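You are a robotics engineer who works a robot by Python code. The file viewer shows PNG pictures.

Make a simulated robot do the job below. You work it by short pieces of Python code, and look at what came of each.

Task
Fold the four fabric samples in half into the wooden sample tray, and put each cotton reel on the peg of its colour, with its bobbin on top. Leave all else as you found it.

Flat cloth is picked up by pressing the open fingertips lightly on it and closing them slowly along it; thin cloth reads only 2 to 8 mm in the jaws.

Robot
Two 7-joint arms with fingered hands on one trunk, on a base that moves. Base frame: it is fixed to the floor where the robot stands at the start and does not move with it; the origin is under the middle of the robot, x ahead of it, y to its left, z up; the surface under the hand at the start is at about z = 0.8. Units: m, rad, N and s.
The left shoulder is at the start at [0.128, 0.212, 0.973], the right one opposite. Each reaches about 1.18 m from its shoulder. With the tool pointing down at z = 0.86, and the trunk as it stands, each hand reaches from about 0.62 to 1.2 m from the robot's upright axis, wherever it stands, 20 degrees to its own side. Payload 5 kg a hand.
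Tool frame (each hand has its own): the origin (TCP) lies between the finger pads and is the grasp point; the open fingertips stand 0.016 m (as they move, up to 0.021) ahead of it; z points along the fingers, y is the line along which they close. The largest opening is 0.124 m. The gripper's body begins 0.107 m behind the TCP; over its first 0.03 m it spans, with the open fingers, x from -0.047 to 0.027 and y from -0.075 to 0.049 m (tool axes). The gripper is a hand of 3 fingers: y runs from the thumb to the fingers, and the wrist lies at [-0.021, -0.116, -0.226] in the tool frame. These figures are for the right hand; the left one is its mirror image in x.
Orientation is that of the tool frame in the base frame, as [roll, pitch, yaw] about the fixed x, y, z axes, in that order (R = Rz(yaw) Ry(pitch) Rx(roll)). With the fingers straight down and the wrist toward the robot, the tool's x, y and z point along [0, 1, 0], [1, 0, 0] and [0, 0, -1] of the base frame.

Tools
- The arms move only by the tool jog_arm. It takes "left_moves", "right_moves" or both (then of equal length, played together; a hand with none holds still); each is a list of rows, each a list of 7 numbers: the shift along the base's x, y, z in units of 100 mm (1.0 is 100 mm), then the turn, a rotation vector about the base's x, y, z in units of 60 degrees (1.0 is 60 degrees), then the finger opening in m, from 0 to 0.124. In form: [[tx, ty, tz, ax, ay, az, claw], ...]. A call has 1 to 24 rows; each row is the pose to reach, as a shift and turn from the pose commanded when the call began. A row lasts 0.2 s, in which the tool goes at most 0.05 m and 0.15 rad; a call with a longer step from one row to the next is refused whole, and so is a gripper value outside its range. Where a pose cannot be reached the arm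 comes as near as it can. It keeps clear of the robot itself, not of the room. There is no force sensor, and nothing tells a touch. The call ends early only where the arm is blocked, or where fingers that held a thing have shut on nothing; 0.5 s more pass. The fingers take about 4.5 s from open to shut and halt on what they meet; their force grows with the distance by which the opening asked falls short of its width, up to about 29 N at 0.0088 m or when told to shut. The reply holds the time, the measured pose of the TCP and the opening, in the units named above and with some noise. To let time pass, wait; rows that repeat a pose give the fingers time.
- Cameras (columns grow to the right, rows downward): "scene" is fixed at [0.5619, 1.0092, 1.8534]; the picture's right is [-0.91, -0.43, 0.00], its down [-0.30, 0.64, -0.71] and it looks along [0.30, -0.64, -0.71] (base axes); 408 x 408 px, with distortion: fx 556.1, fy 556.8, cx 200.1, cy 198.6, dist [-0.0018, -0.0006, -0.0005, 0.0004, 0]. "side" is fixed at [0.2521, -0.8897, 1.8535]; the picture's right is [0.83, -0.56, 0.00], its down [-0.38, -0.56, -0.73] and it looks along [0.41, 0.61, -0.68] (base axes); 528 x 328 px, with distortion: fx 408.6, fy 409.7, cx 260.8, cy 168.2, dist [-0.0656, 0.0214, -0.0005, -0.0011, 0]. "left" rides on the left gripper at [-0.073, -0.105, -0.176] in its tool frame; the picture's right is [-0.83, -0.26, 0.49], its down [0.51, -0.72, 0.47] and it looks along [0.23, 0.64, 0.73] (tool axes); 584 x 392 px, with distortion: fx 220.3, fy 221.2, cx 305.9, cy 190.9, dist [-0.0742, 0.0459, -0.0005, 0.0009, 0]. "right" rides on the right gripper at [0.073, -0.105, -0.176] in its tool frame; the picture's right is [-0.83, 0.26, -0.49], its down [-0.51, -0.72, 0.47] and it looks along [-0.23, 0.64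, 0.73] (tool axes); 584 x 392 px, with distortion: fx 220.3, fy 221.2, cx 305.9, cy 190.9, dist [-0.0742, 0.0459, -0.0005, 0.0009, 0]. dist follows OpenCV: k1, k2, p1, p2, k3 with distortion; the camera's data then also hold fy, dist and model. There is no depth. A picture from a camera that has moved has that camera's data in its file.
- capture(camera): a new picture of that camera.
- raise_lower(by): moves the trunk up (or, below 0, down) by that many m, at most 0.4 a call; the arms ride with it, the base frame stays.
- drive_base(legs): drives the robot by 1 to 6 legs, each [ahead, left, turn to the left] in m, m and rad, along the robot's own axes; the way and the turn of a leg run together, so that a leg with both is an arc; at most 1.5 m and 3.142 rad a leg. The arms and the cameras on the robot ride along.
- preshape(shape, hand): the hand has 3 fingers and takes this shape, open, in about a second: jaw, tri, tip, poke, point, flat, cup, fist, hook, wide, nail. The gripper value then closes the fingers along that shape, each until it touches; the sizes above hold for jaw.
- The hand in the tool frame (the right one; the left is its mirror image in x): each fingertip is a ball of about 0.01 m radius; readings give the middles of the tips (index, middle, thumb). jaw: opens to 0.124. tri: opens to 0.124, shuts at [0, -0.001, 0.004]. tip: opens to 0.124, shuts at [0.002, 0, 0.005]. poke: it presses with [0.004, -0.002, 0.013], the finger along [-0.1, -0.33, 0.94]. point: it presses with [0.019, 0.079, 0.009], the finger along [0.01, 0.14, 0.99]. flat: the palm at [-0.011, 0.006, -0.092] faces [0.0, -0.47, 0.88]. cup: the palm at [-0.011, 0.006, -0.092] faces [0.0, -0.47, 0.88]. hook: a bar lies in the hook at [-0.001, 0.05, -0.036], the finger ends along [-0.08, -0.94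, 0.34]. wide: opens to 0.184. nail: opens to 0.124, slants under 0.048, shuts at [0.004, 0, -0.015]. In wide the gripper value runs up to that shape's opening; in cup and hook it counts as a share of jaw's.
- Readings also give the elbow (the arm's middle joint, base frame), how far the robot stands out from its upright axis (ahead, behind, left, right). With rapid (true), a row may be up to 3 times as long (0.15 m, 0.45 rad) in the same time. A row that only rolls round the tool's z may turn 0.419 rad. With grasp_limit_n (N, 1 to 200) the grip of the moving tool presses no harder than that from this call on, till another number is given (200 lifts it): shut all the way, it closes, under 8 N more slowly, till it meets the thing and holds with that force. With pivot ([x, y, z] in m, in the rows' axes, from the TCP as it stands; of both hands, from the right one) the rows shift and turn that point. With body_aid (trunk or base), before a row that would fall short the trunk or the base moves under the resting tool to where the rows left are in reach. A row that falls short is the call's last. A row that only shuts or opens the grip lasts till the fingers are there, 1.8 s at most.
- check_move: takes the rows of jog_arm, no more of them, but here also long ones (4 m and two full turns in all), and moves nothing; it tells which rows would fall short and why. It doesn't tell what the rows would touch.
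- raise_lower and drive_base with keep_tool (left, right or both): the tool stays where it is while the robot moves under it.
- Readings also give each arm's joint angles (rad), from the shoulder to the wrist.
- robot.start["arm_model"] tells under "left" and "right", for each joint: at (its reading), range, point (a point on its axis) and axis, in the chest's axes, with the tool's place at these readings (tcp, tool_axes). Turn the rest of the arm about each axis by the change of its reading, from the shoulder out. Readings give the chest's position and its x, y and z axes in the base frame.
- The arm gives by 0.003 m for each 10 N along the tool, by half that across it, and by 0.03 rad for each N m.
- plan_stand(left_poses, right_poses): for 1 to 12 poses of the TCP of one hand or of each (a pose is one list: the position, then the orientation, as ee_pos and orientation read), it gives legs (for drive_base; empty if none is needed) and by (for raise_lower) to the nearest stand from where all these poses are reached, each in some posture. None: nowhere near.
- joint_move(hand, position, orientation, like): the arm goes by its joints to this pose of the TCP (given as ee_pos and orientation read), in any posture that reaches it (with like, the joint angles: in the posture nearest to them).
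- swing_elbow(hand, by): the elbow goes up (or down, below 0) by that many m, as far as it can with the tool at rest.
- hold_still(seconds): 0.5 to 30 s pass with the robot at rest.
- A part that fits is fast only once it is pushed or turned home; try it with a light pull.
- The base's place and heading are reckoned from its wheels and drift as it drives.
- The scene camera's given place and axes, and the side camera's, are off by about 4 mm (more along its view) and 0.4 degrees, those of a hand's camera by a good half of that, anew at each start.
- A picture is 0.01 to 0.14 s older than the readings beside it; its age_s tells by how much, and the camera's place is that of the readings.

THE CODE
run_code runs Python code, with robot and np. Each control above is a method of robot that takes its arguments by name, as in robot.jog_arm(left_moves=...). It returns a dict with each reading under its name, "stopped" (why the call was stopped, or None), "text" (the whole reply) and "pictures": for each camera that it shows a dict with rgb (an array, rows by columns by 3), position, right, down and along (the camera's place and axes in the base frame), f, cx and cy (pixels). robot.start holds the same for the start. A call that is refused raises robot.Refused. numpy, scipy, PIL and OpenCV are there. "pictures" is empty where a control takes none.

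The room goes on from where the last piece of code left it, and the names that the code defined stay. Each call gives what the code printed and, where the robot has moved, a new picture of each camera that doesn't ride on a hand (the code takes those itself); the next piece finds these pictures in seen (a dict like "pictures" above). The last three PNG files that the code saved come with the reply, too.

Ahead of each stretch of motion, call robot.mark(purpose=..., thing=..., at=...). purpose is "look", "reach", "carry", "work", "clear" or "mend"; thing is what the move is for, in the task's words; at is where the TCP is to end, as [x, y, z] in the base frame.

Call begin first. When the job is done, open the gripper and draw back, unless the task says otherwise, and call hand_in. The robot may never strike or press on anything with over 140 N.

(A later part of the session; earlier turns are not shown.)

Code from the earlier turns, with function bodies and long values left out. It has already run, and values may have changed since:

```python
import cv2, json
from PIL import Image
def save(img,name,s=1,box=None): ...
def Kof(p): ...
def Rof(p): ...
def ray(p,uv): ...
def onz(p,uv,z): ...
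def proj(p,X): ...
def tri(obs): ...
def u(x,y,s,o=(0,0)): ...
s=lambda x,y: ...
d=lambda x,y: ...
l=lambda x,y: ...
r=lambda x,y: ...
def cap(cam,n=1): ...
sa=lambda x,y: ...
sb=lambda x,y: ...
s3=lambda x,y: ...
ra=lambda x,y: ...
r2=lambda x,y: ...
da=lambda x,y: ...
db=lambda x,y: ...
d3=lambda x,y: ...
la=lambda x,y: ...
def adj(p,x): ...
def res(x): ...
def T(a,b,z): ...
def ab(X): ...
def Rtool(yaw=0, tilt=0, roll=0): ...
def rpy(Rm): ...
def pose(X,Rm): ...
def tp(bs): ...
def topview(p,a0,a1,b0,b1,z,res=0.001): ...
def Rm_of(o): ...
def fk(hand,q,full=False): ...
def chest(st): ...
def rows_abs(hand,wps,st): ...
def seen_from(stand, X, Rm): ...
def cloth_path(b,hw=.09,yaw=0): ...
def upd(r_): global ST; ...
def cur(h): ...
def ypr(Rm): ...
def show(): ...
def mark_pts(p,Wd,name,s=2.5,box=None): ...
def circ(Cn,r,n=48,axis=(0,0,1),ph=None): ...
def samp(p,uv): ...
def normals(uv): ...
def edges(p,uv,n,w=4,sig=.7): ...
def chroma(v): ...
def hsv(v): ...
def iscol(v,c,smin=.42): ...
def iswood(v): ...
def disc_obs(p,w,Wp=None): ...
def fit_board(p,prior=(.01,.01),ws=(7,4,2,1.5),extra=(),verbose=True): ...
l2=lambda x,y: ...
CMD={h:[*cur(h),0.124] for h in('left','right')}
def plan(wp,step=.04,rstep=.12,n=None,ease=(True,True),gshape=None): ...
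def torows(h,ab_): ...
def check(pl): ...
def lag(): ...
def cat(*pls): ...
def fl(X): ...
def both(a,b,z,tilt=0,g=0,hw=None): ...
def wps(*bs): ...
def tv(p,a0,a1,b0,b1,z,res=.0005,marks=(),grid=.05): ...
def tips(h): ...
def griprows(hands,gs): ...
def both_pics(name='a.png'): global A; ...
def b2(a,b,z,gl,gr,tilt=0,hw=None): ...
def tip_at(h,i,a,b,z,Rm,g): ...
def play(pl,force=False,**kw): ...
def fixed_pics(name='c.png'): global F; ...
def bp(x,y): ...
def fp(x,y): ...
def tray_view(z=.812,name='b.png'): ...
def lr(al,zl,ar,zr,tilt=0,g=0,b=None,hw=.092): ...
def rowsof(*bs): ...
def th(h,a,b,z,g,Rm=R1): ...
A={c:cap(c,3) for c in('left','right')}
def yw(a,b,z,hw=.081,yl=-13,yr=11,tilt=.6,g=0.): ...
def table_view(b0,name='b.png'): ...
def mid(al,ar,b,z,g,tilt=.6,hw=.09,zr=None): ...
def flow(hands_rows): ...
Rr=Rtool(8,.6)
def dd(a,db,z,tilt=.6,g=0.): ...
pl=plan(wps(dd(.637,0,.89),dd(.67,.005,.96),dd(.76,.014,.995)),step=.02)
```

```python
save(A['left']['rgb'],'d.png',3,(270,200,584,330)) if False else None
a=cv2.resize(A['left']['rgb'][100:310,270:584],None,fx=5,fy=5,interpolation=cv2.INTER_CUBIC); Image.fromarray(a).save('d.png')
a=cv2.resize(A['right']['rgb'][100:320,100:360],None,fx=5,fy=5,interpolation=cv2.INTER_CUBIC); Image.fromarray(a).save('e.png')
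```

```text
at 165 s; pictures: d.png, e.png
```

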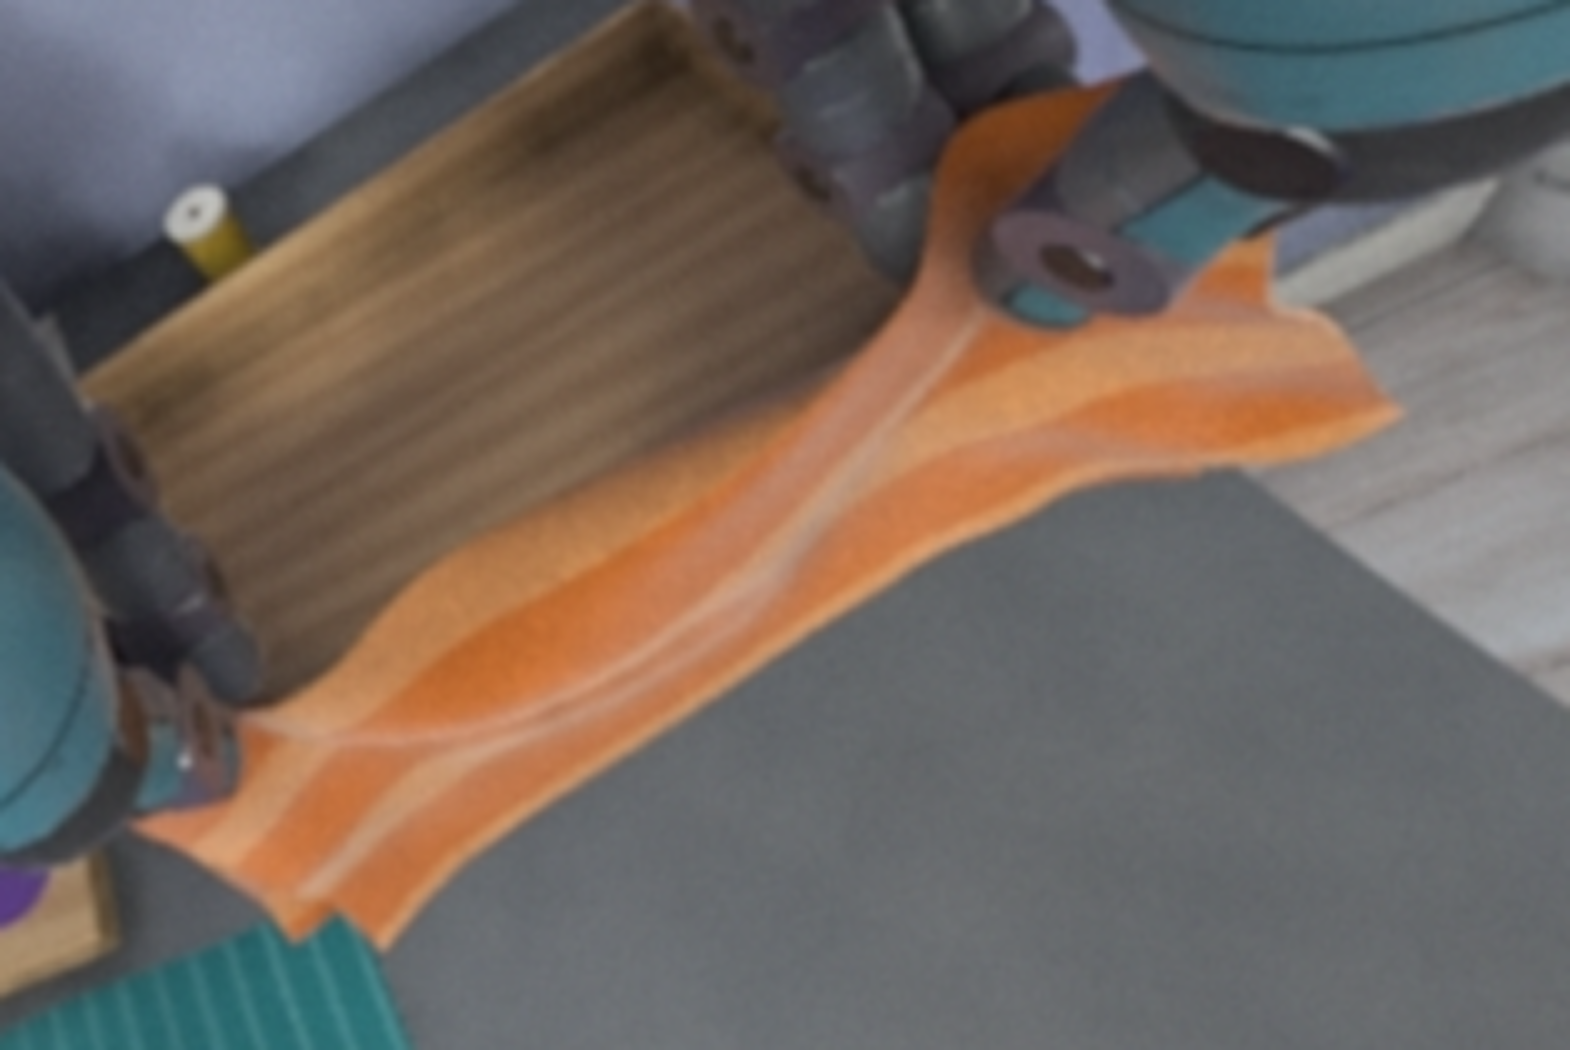

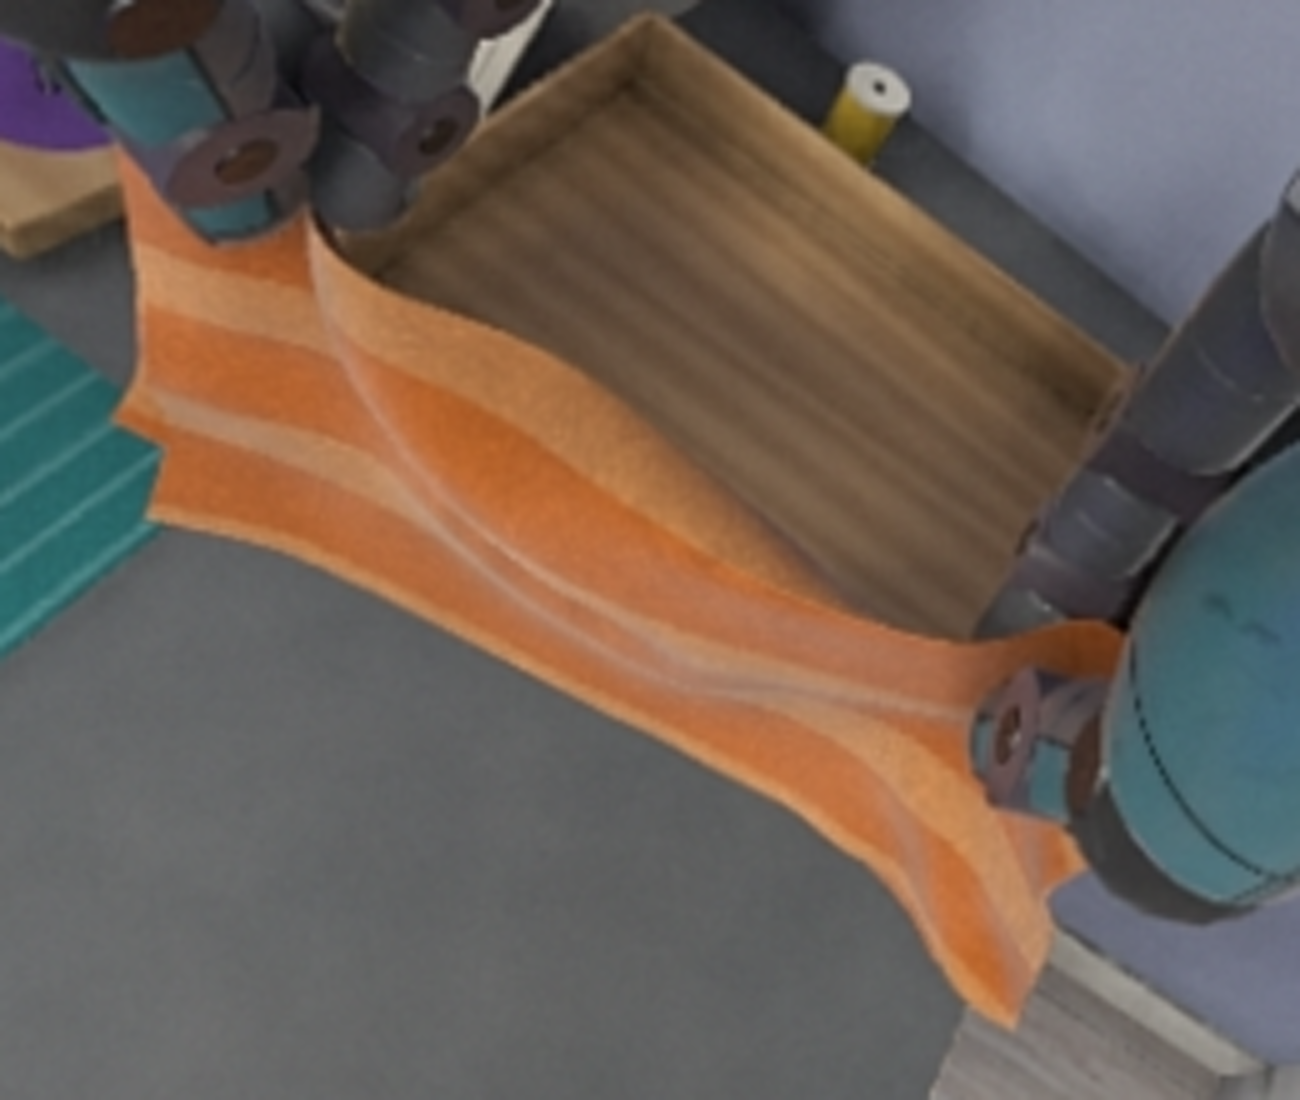

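```python
L=lambda x,y:(A['left'],u(x,y,5,(270,100))); Rr_=lambda x,y:(A['right'],u(x,y,5,(100,100)))
for nm,ob in dict(near_left=[L(386,950),Rr_(148,518)],bump_left=[L(296,942),Rr_(112,418)],near_right=[L(1405,410),Rr_(1015,1028)],near_right3=[L(1405,410),Rr_(1015,1028),fp(275,672)]).items():
    X,e=tri(ob); print(nm,ab(X).round(4),e)
# far corner from side camera assuming b
for bb in (-.25,-.26):
    o,d=ray(*fp(305,695)); oa=ab(o); da=ab(o+d)-oa; t=(bb-oa[1])/da[1]; print((oa+t*da).round(4))
```

```text
near_left [ 0.736  -0.0261  0.8527] [array([-0.2, -0.9]), array([-0.9,  0.6])]
bump_left [ 0.7449 -0.0073  0.8685] [array([-0.3, -1.8]), array([-2.1,  1. ])]
near_right [ 0.7392 -0.2828  0.8868] [array([-1. , -1.8]), array([-1.1,  1.2])]
near_right3 [ 0.7246 -0.2599  0.9313] [array([ 4.1, -2.9]), array([-3.2, -0.2]), array([ 0.3, -0. ])]
[ 0.7463 -0.25    0.8823]
[ 0.7417 -0.26    0.9007]
at 165 s; pictures: none, as the robot has not moved
```

```python
robot.mark(purpose='carry',thing='orange fabric sample',at=list(T(.972,-.13,.832)))
db=.013
pl=plan(wps(dd(.835,db,.985),dd(.868,db,.95),dd(.903,db,.905,-4),dd(.936,db,.872,-9),dd(.962,db,.845,-13),dd(.972,db,.832,-15)),step=.016)
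print(len(pl['left']), check(pl))
try: play(pl)
except RuntimeError as e: print(e)
show(); both_pics(); fixed_pics(); tray_view()
```

```text
20 every row is in reach
left abz [ 0.9693 -0.0472  0.8327] yaw,tilt,roll [ -0.09 -14.59   0.  ] grip 0.0 elbow [0.566 0.243 1.026] q [2.421, -0.328, -1.484, 0.412, 1.307, -1.403, 0.745]
    tips [[-0.0081, 0.0022, 0.0056], [0.015, 0.0051, 0.0031], [0.0035, -0.0104, 0.0038]]
right abz [ 0.973  -0.2154  0.8315] yaw,tilt,roll [  7.93 -14.82  -0.11] grip 0.0024 elbow [ 0.5   -0.297  0.955] q [2.217, 0.756, -1.108, 1.019, 1.267, -1.491, 0.066]
    tips [[0.0052, 0.0129, 0.0045], [-0.0155, 0.0074, 0.003], [0.0002, -0.0062, 0.0]]
t 169.1 stopped None base [0.0686, 0.2061, -0.299] chest [0.1731, 0.1745, 0.9843]
at 171 s; pictures: scene, side, a.png, c.png, b.png
```

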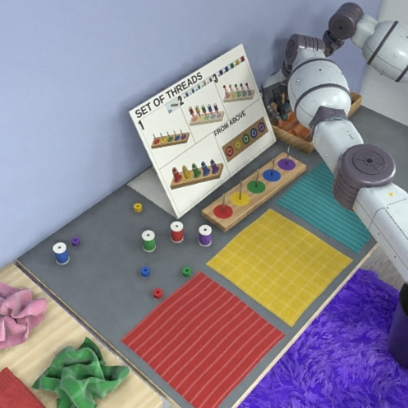

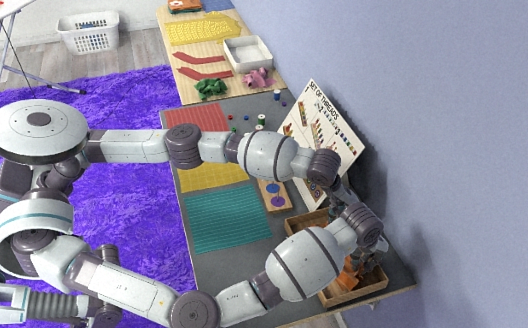

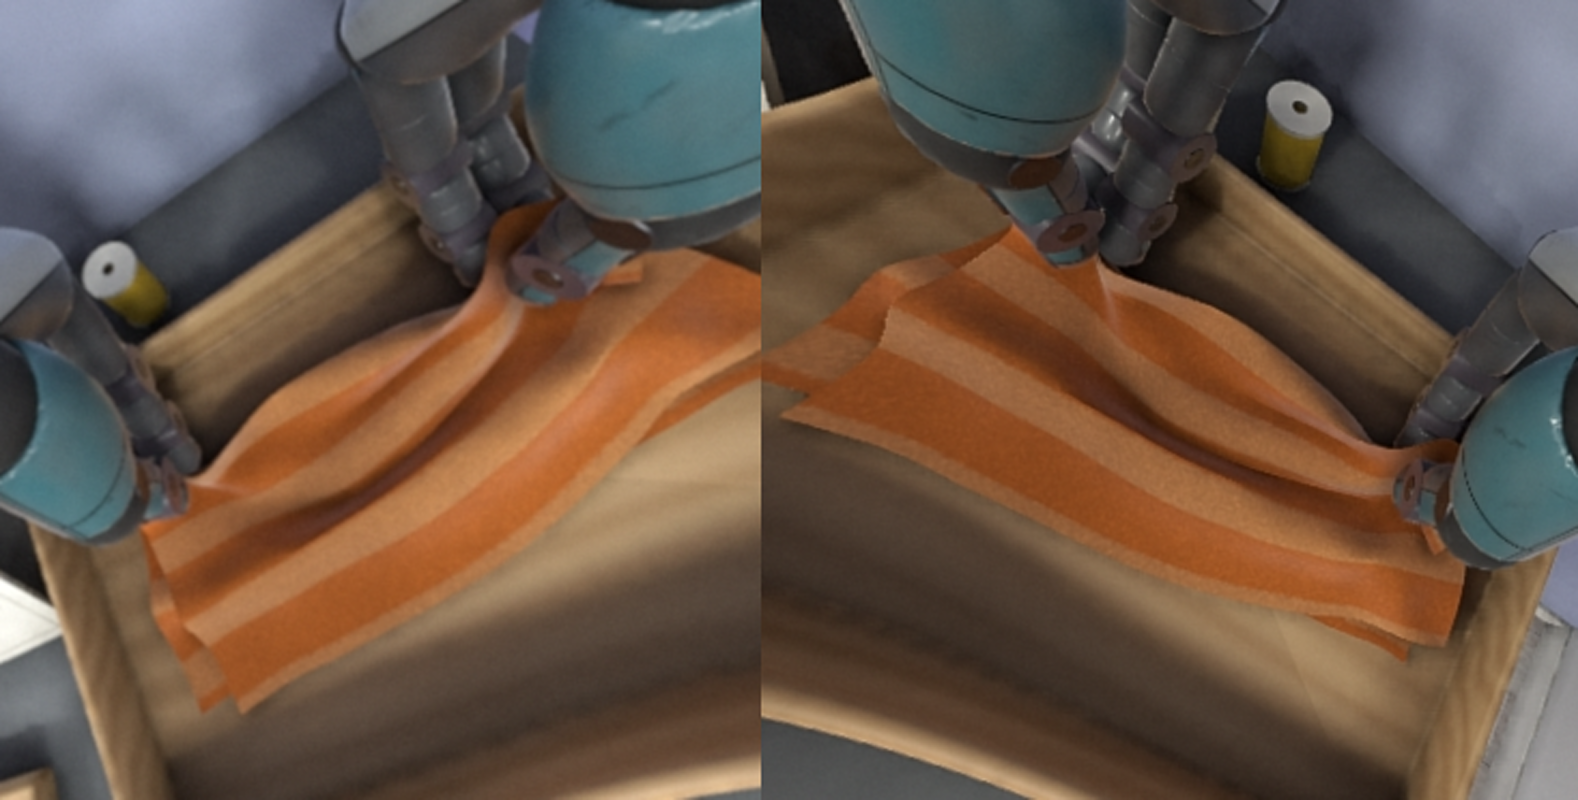

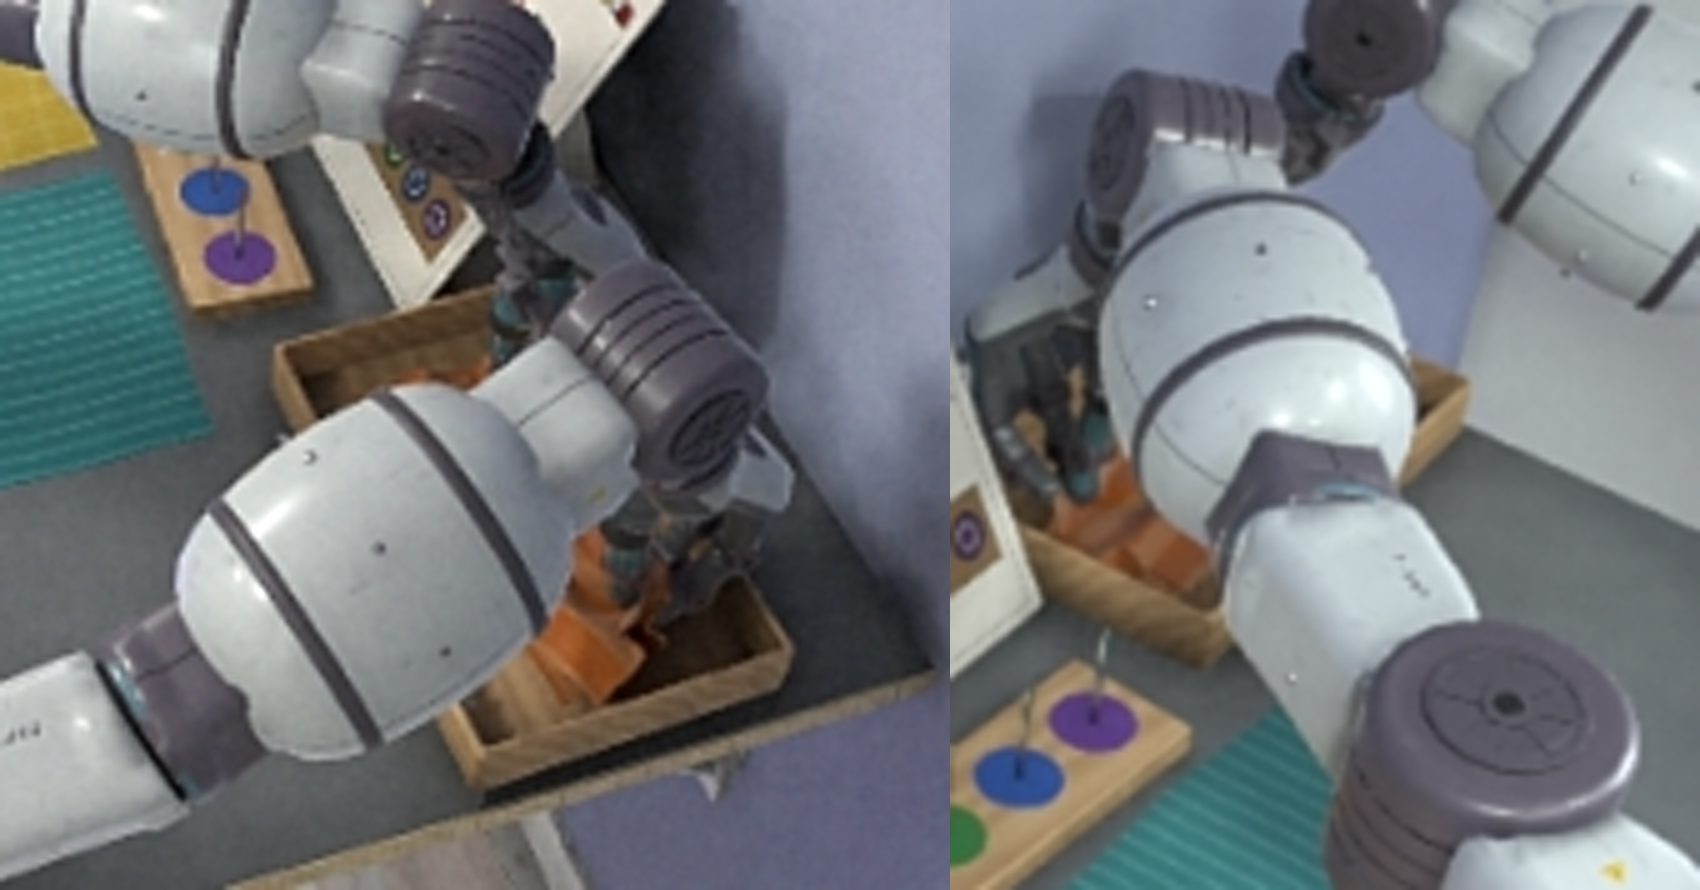

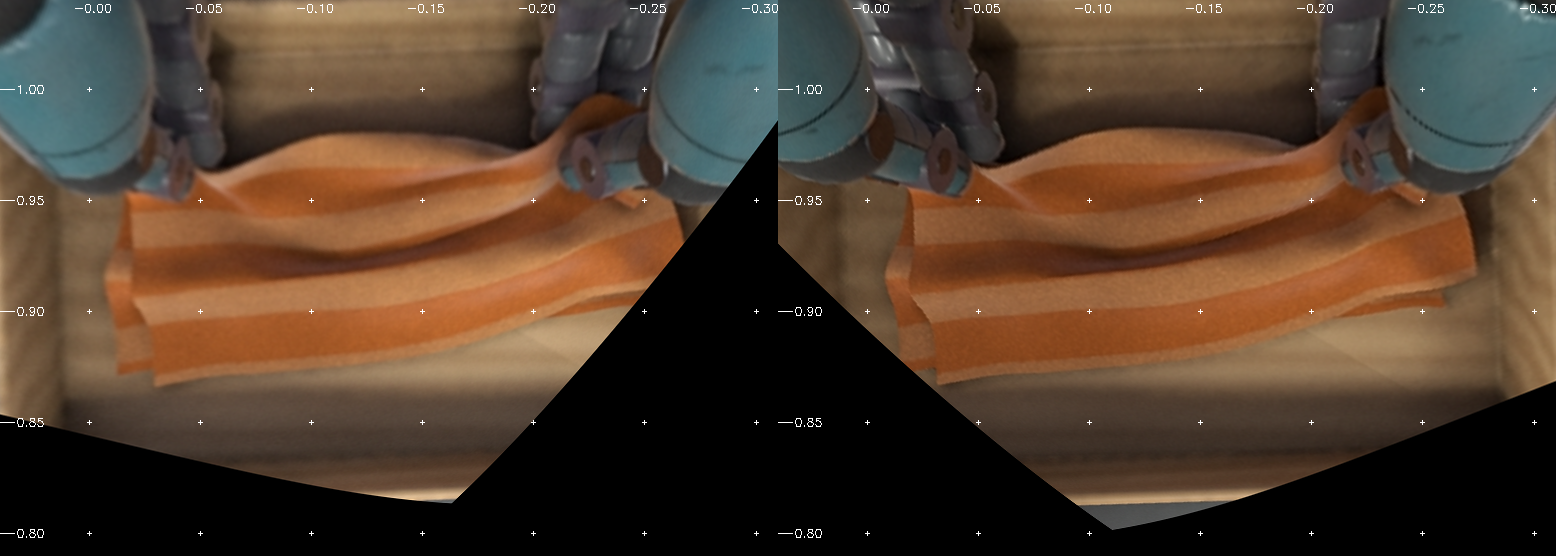

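```python
def d2(al,zl,ar,zr,tilt=.6,db=.018,g=0.): return {'left':(T(al,-.060+db,zl),Rtool(0,tilt),g),'right':(T(ar,-.228+db,zr),Rtool(8,tilt),g)}
robot.mark(purpose='mend',thing='orange fabric sample',at=list(T(.97,-.126,.832)))
pl=plan(wps(d2(.93,.905,.935,.895,-9,.014),d2(.87,.98,.875,.965,-3,.016),d2(.80,.98,.805,.965),d2(.785,.945,.79,.925)),step=.025)
print(len(pl['left']), check(pl))
try: play(pl)
except RuntimeError as e: print(e)
show(); both_pics(); fixed_pics()
```

```text
14 every row is in reach
left abz [ 0.7852 -0.0423  0.944 ] yaw,tilt,roll [0.08 0.78 0.  ] grip 0.0 elbow [0.585 0.411 1.119] q [2.609, 0.033, -1.52, 1.477, 1.216, -1.574, 1.433]
    tips [[-0.0081, 0.0022, 0.0056], [0.015, 0.0051, 0.0031], [0.0035, -0.0104, 0.0038]]
right abz [ 0.7899 -0.2103  0.9248] yaw,tilt,roll [ 7.82  0.61 -0.11] grip 0.0024 elbow [ 0.32  -0.434  0.96 ] q [2.131, 1.227, -0.972, 1.803, 1.351, -1.407, 0.398]
    tips [[0.0052, 0.0129, 0.0045], [-0.0155, 0.0074, 0.003], [0.0002, -0.0062, 0.0]]
t 174.2 stopped None base [0.0687, 0.2061, -0.299] chest [0.1731, 0.1745, 0.9855]
at 176 s; pictures: scene, side, a.png, c.png
```

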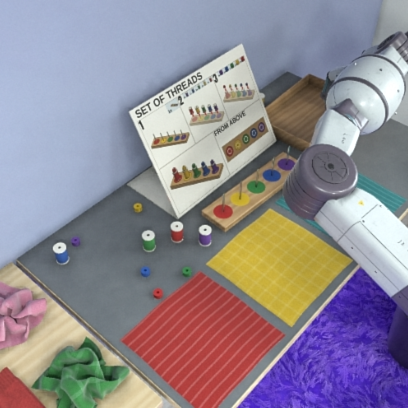

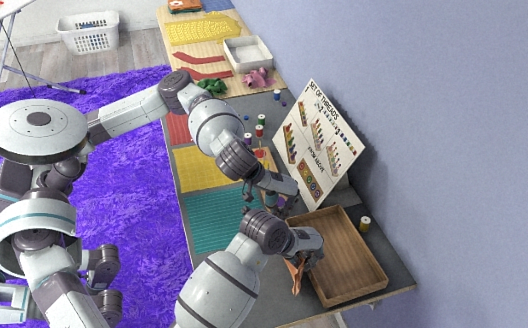

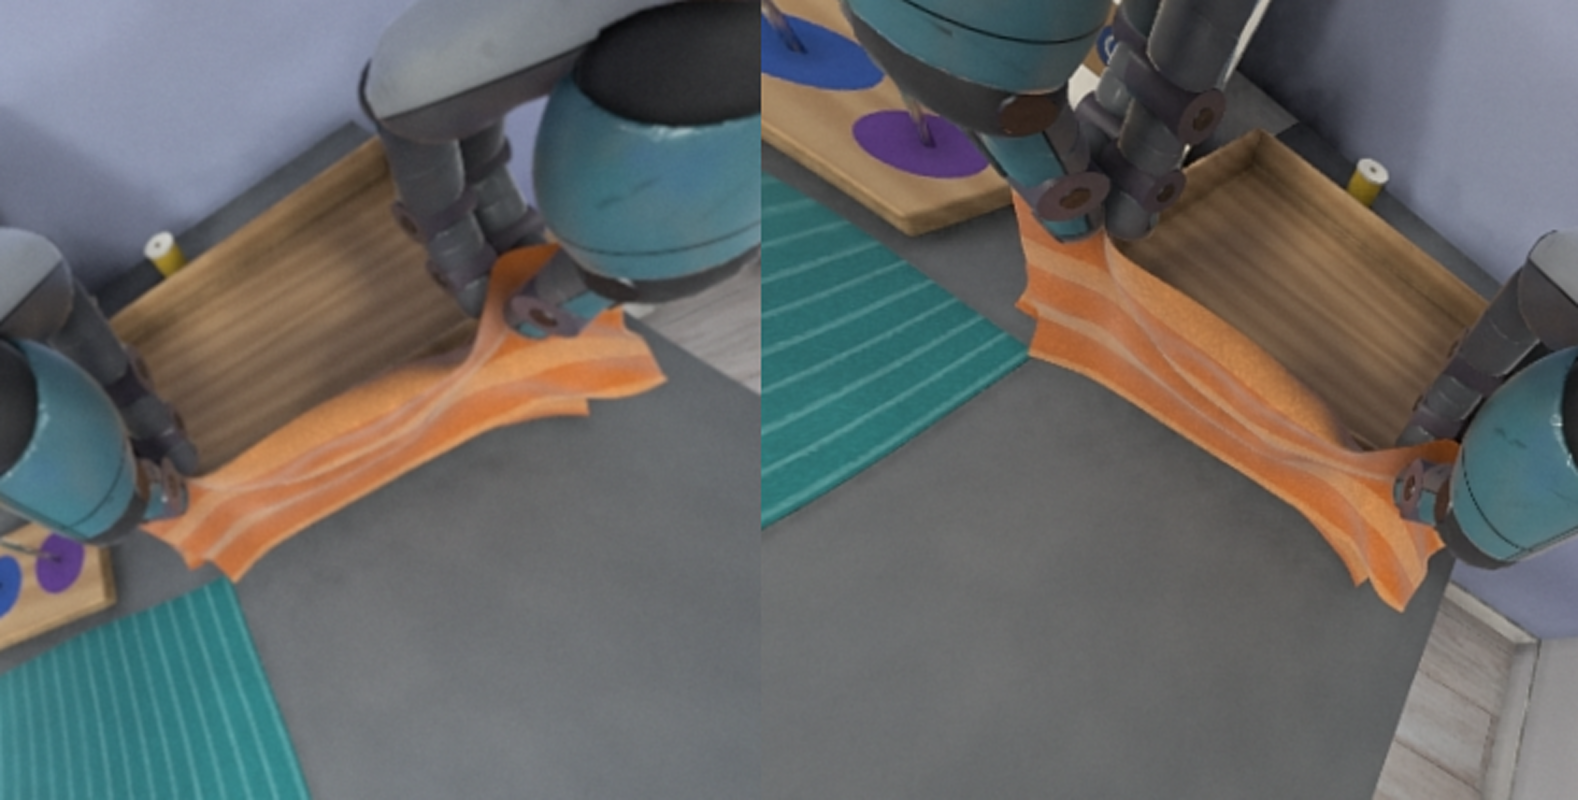

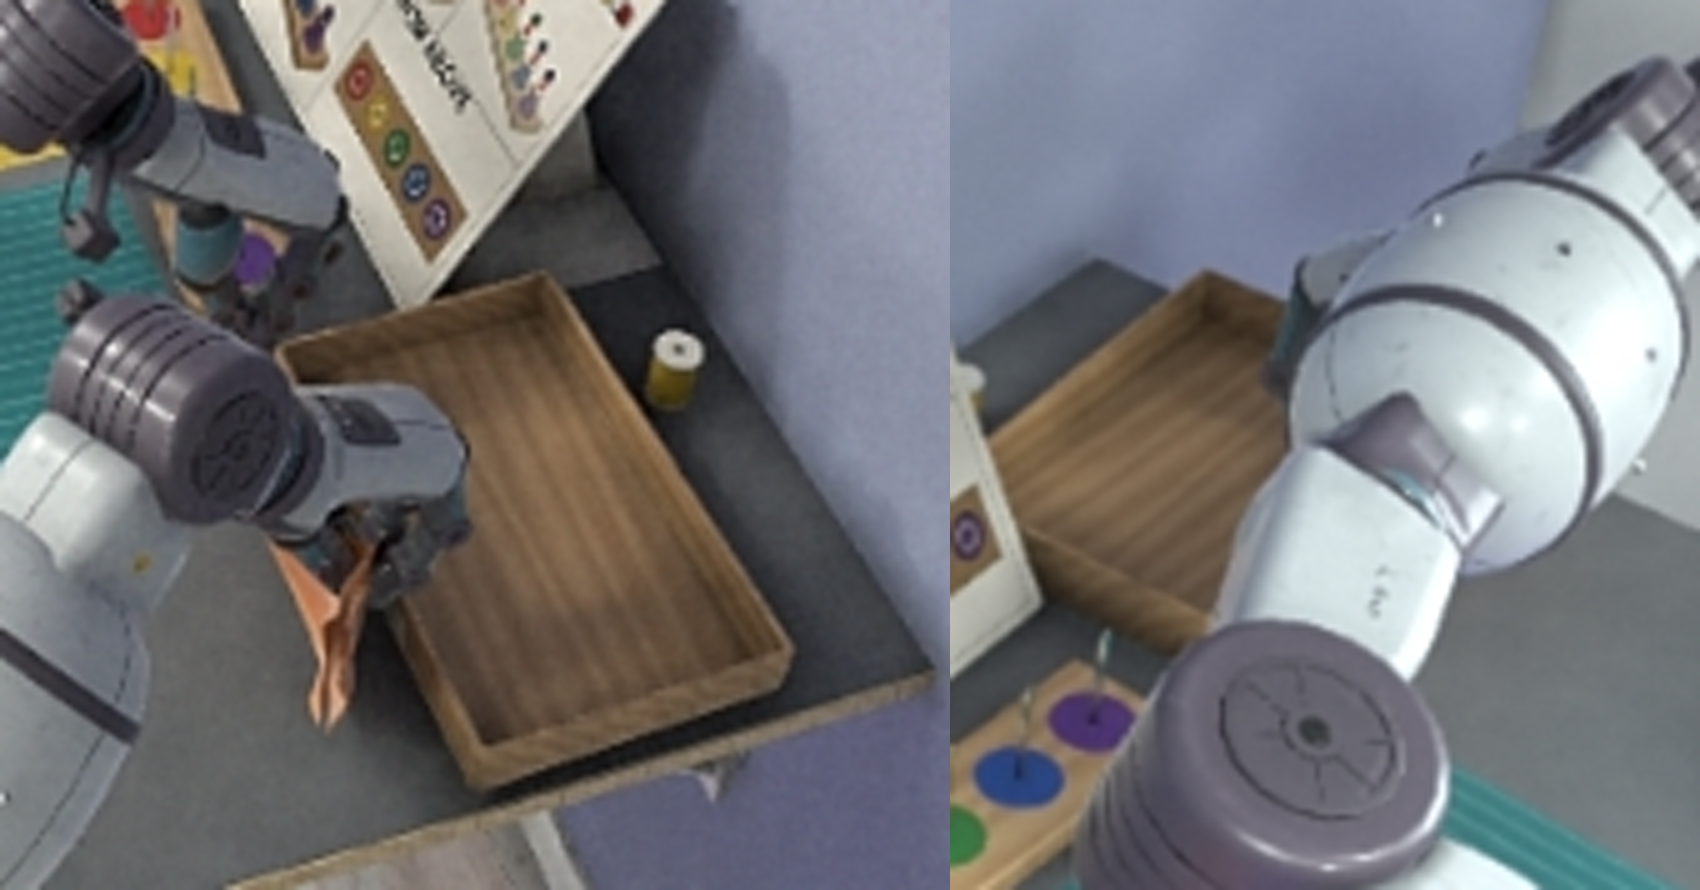

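```python
robot.mark(purpose='carry',thing='orange fabric sample',at=list(T(.97,-.126,.832)))
pl=plan(wps(d2(.865,.915,.865,.897,-3),d2(.925,.868,.917,.862,-9),d2(.958,.845,.947,.843,-13),d2(.973,.832,.962,.832,-15)),step=.014)
print(len(pl['left']), check(pl))
try: play(pl)
except RuntimeError as e: print(e)
show(); both_pics(); fixed_pics(); tray_view()
```

```text
18 every row is in reach
left abz [ 0.9723 -0.0431  0.8336] yaw,tilt,roll [ -0.03 -14.59  -0.23] grip 0.0 elbow [0.567 0.244 1.027] q [2.421, -0.326, -1.487, 0.4, 1.314, -1.398, 0.735]
    tips [[-0.0081, 0.0022, 0.0056], [0.015, 0.0051, 0.0031], [0.0039, -0.0102, 0.004]]
right abz [ 0.9612 -0.2101  0.8323] yaw,tilt,roll [  7.93 -14.82  -0.23] grip 0.0024 elbow [ 0.491 -0.309  0.956] q [2.217, 0.787, -1.131, 1.082, 1.286, -1.489, 0.105]
    tips [[0.0052, 0.0129, 0.0045], [-0.0155, 0.0074, 0.003], [0.0002, -0.0062, 0.0]]
t 180.1 stopped None base [0.0686, 0.2061, -0.299] chest [0.1725, 0.1748, 0.985]
at 182 s; pictures: scene, side, a.png, c.png, b.png
```

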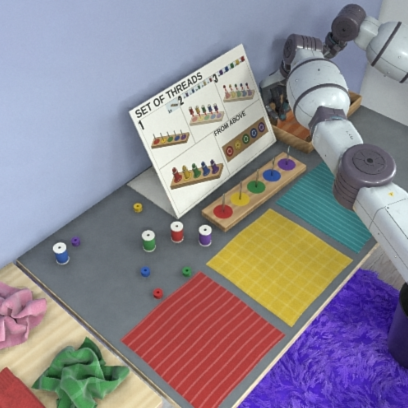

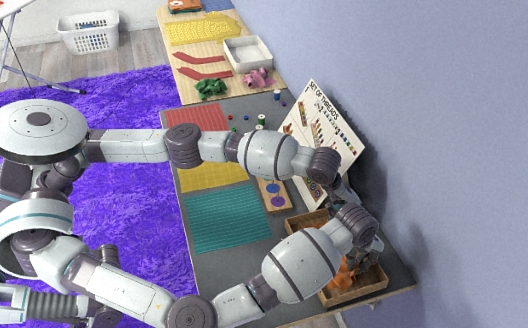

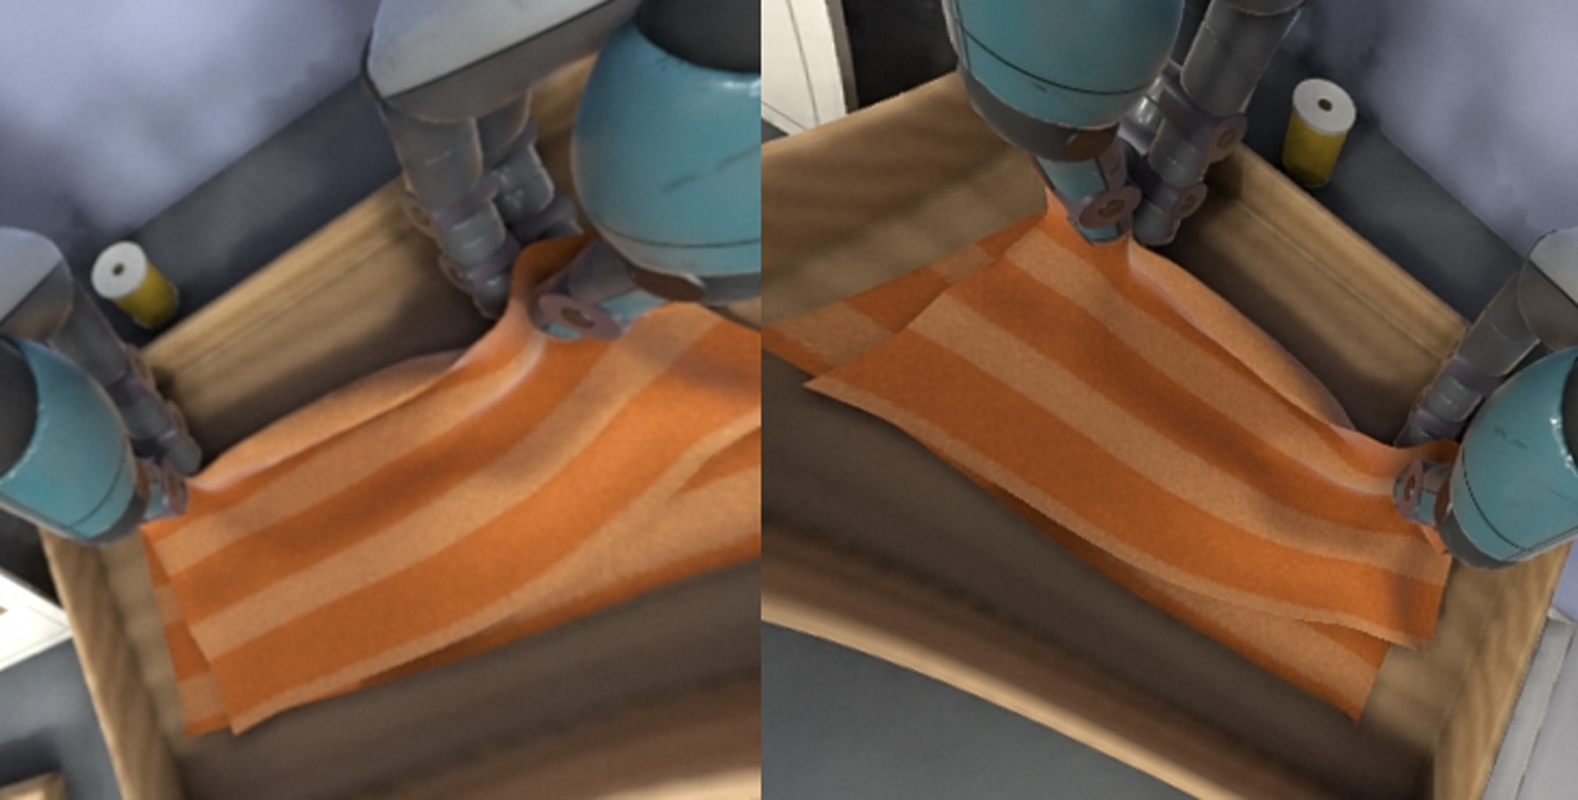

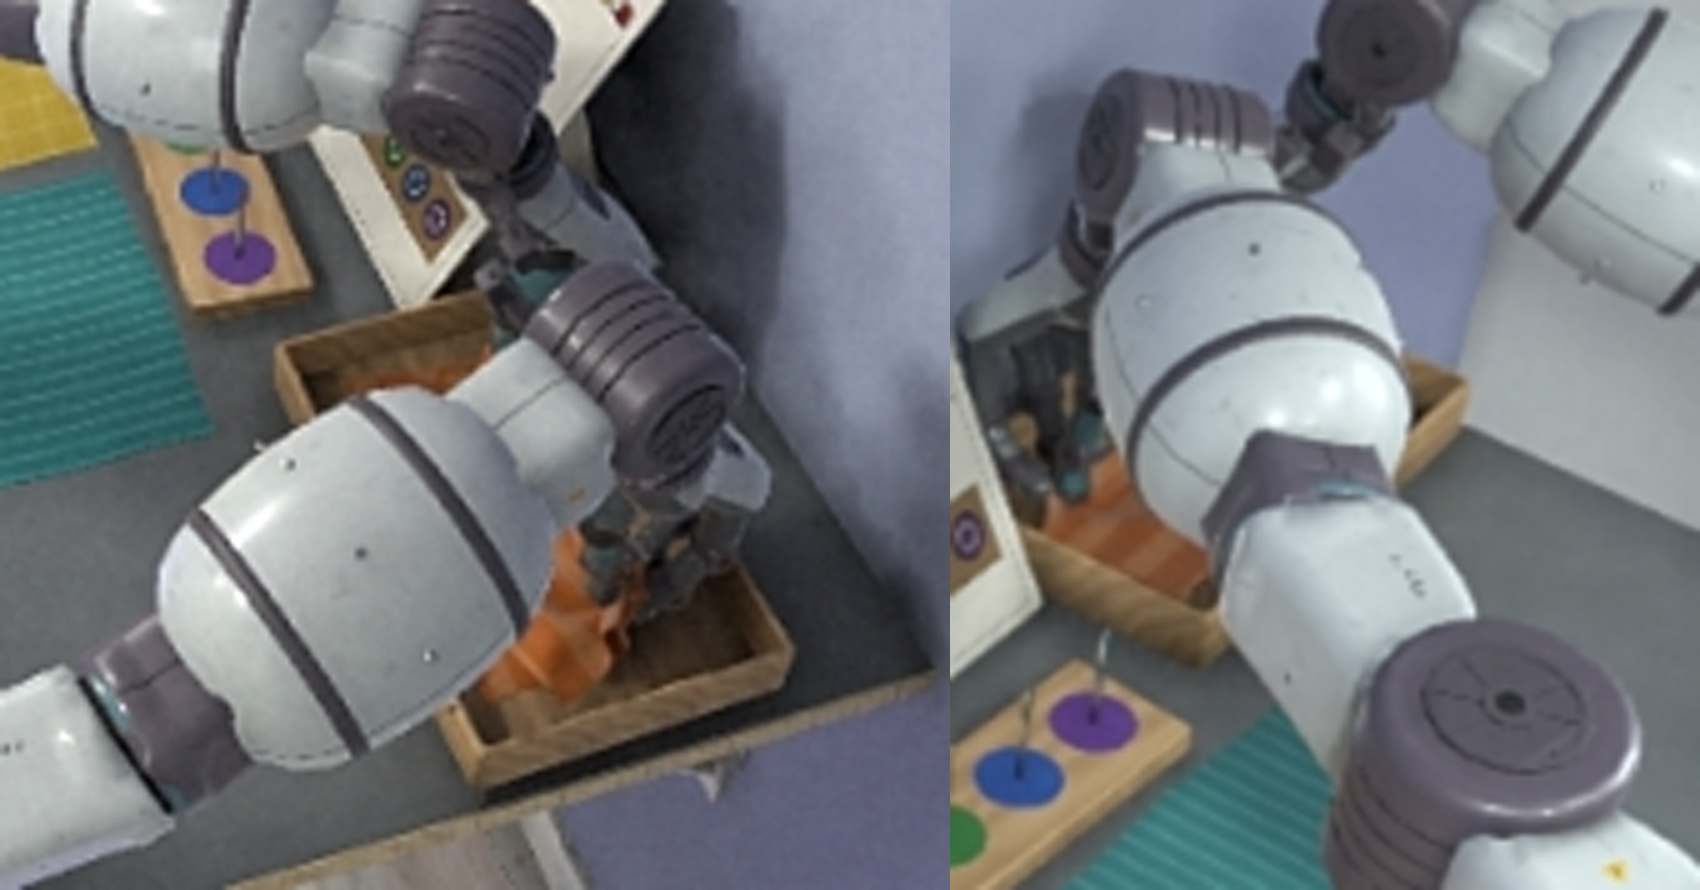

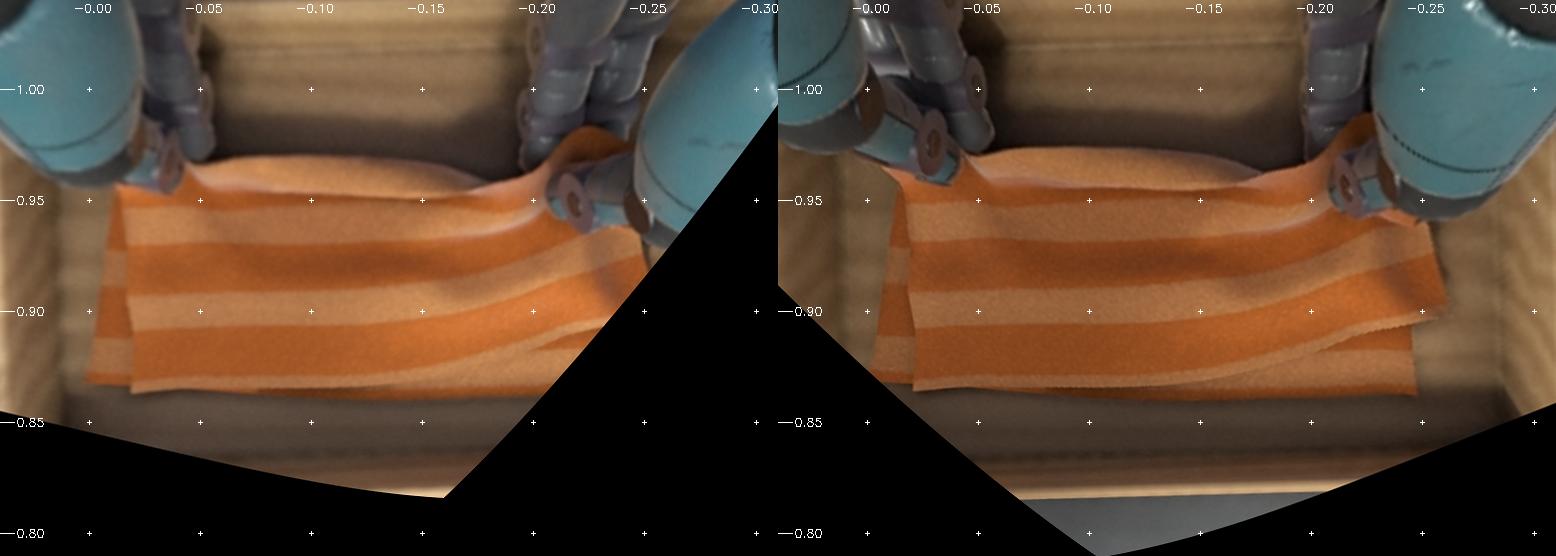

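```python
robot.mark(purpose='clear',thing='orange fabric sample',at=list(T(.985,-.126,.89)))
try:
    play(griprows(['left','right'],[.02]))
    show()
    pl=plan(wps(d2(.980,.855,.972,.855,-15,g=.026),d2(.985,.89,.98,.89,-12,g=.032)),step=.014)
    play(pl)
except RuntimeError as e: print(e)
show(); both_pics(); fixed_pics(); tray_view()
```

```text
left abz [ 0.9737 -0.043   0.8346] yaw,tilt,roll [  0.19 -14.19   0.06] grip 0.0206 elbow [0.566 0.241 1.027] q [2.423, -0.332, -1.491, 0.391, 1.311, -1.395, 0.735]
    tips [[-0.0094, 0.0201, 0.0048], [0.0149, 0.0209, 0.0049], [0.0001, -0.0208, 0.0049]]
right abz [ 0.9621 -0.2107  0.8313] yaw,tilt,roll [  7.93 -14.87   0.  ] grip 0.0206 elbow [ 0.493 -0.307  0.956] q [2.217, 0.782, -1.129, 1.072, 1.288, -1.489, 0.098]
    tips [[0.0081, 0.0202, 0.0054], [-0.0154, 0.0206, 0.0053], [-0.0001, -0.0212, 0.0035]]
t 183.7 stopped None base [0.0687, 0.206, -0.299] chest [0.1724, 0.1749, 0.985]
left hand would fall short: row 3, 4, 5, 6 (row 3: joint 2 at its end (1 is at the shoulder); short by 0.006 m and 0.0 rad; another posture of the arm reaches the last pose; with body_aid the robot looks for a place from which the rows are in reach)
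left abz [ 0.9737 -0.043   0.8346] yaw,tilt,roll [  0.19 -14.19   0.06] grip 0.0206 elbow [0.566 0.241 1.027] q [2.423, -0.332, -1.491, 0.391, 1.311, -1.395, 0.735]
    tips [[-0.0094, 0.0201, 0.0048], [0.0149, 0.0209, 0.0049], [0.0001, -0.0208, 0.0049]]
right abz [ 0.9621 -0.2107  0.8313] yaw,tilt,roll [  7.93 -14.87   0.  ] grip 0.0206 elbow [ 0.493 -0.307  0.956] q [2.217, 0.782, -1.129, 1.072, 1.288, -1.489, 0.098]
    tips [[0.0081, 0.0202, 0.0054], [-0.0154, 0.0206, 0.0053], [-0.0001, -0.0212, 0.0035]]
t 183.7 stopped None base [0.0687, 0.206, -0.299] chest [0.1724, 0.1749, 0.985]
at 184 s; pictures: scene, side, a.png, c.png, b.png
```

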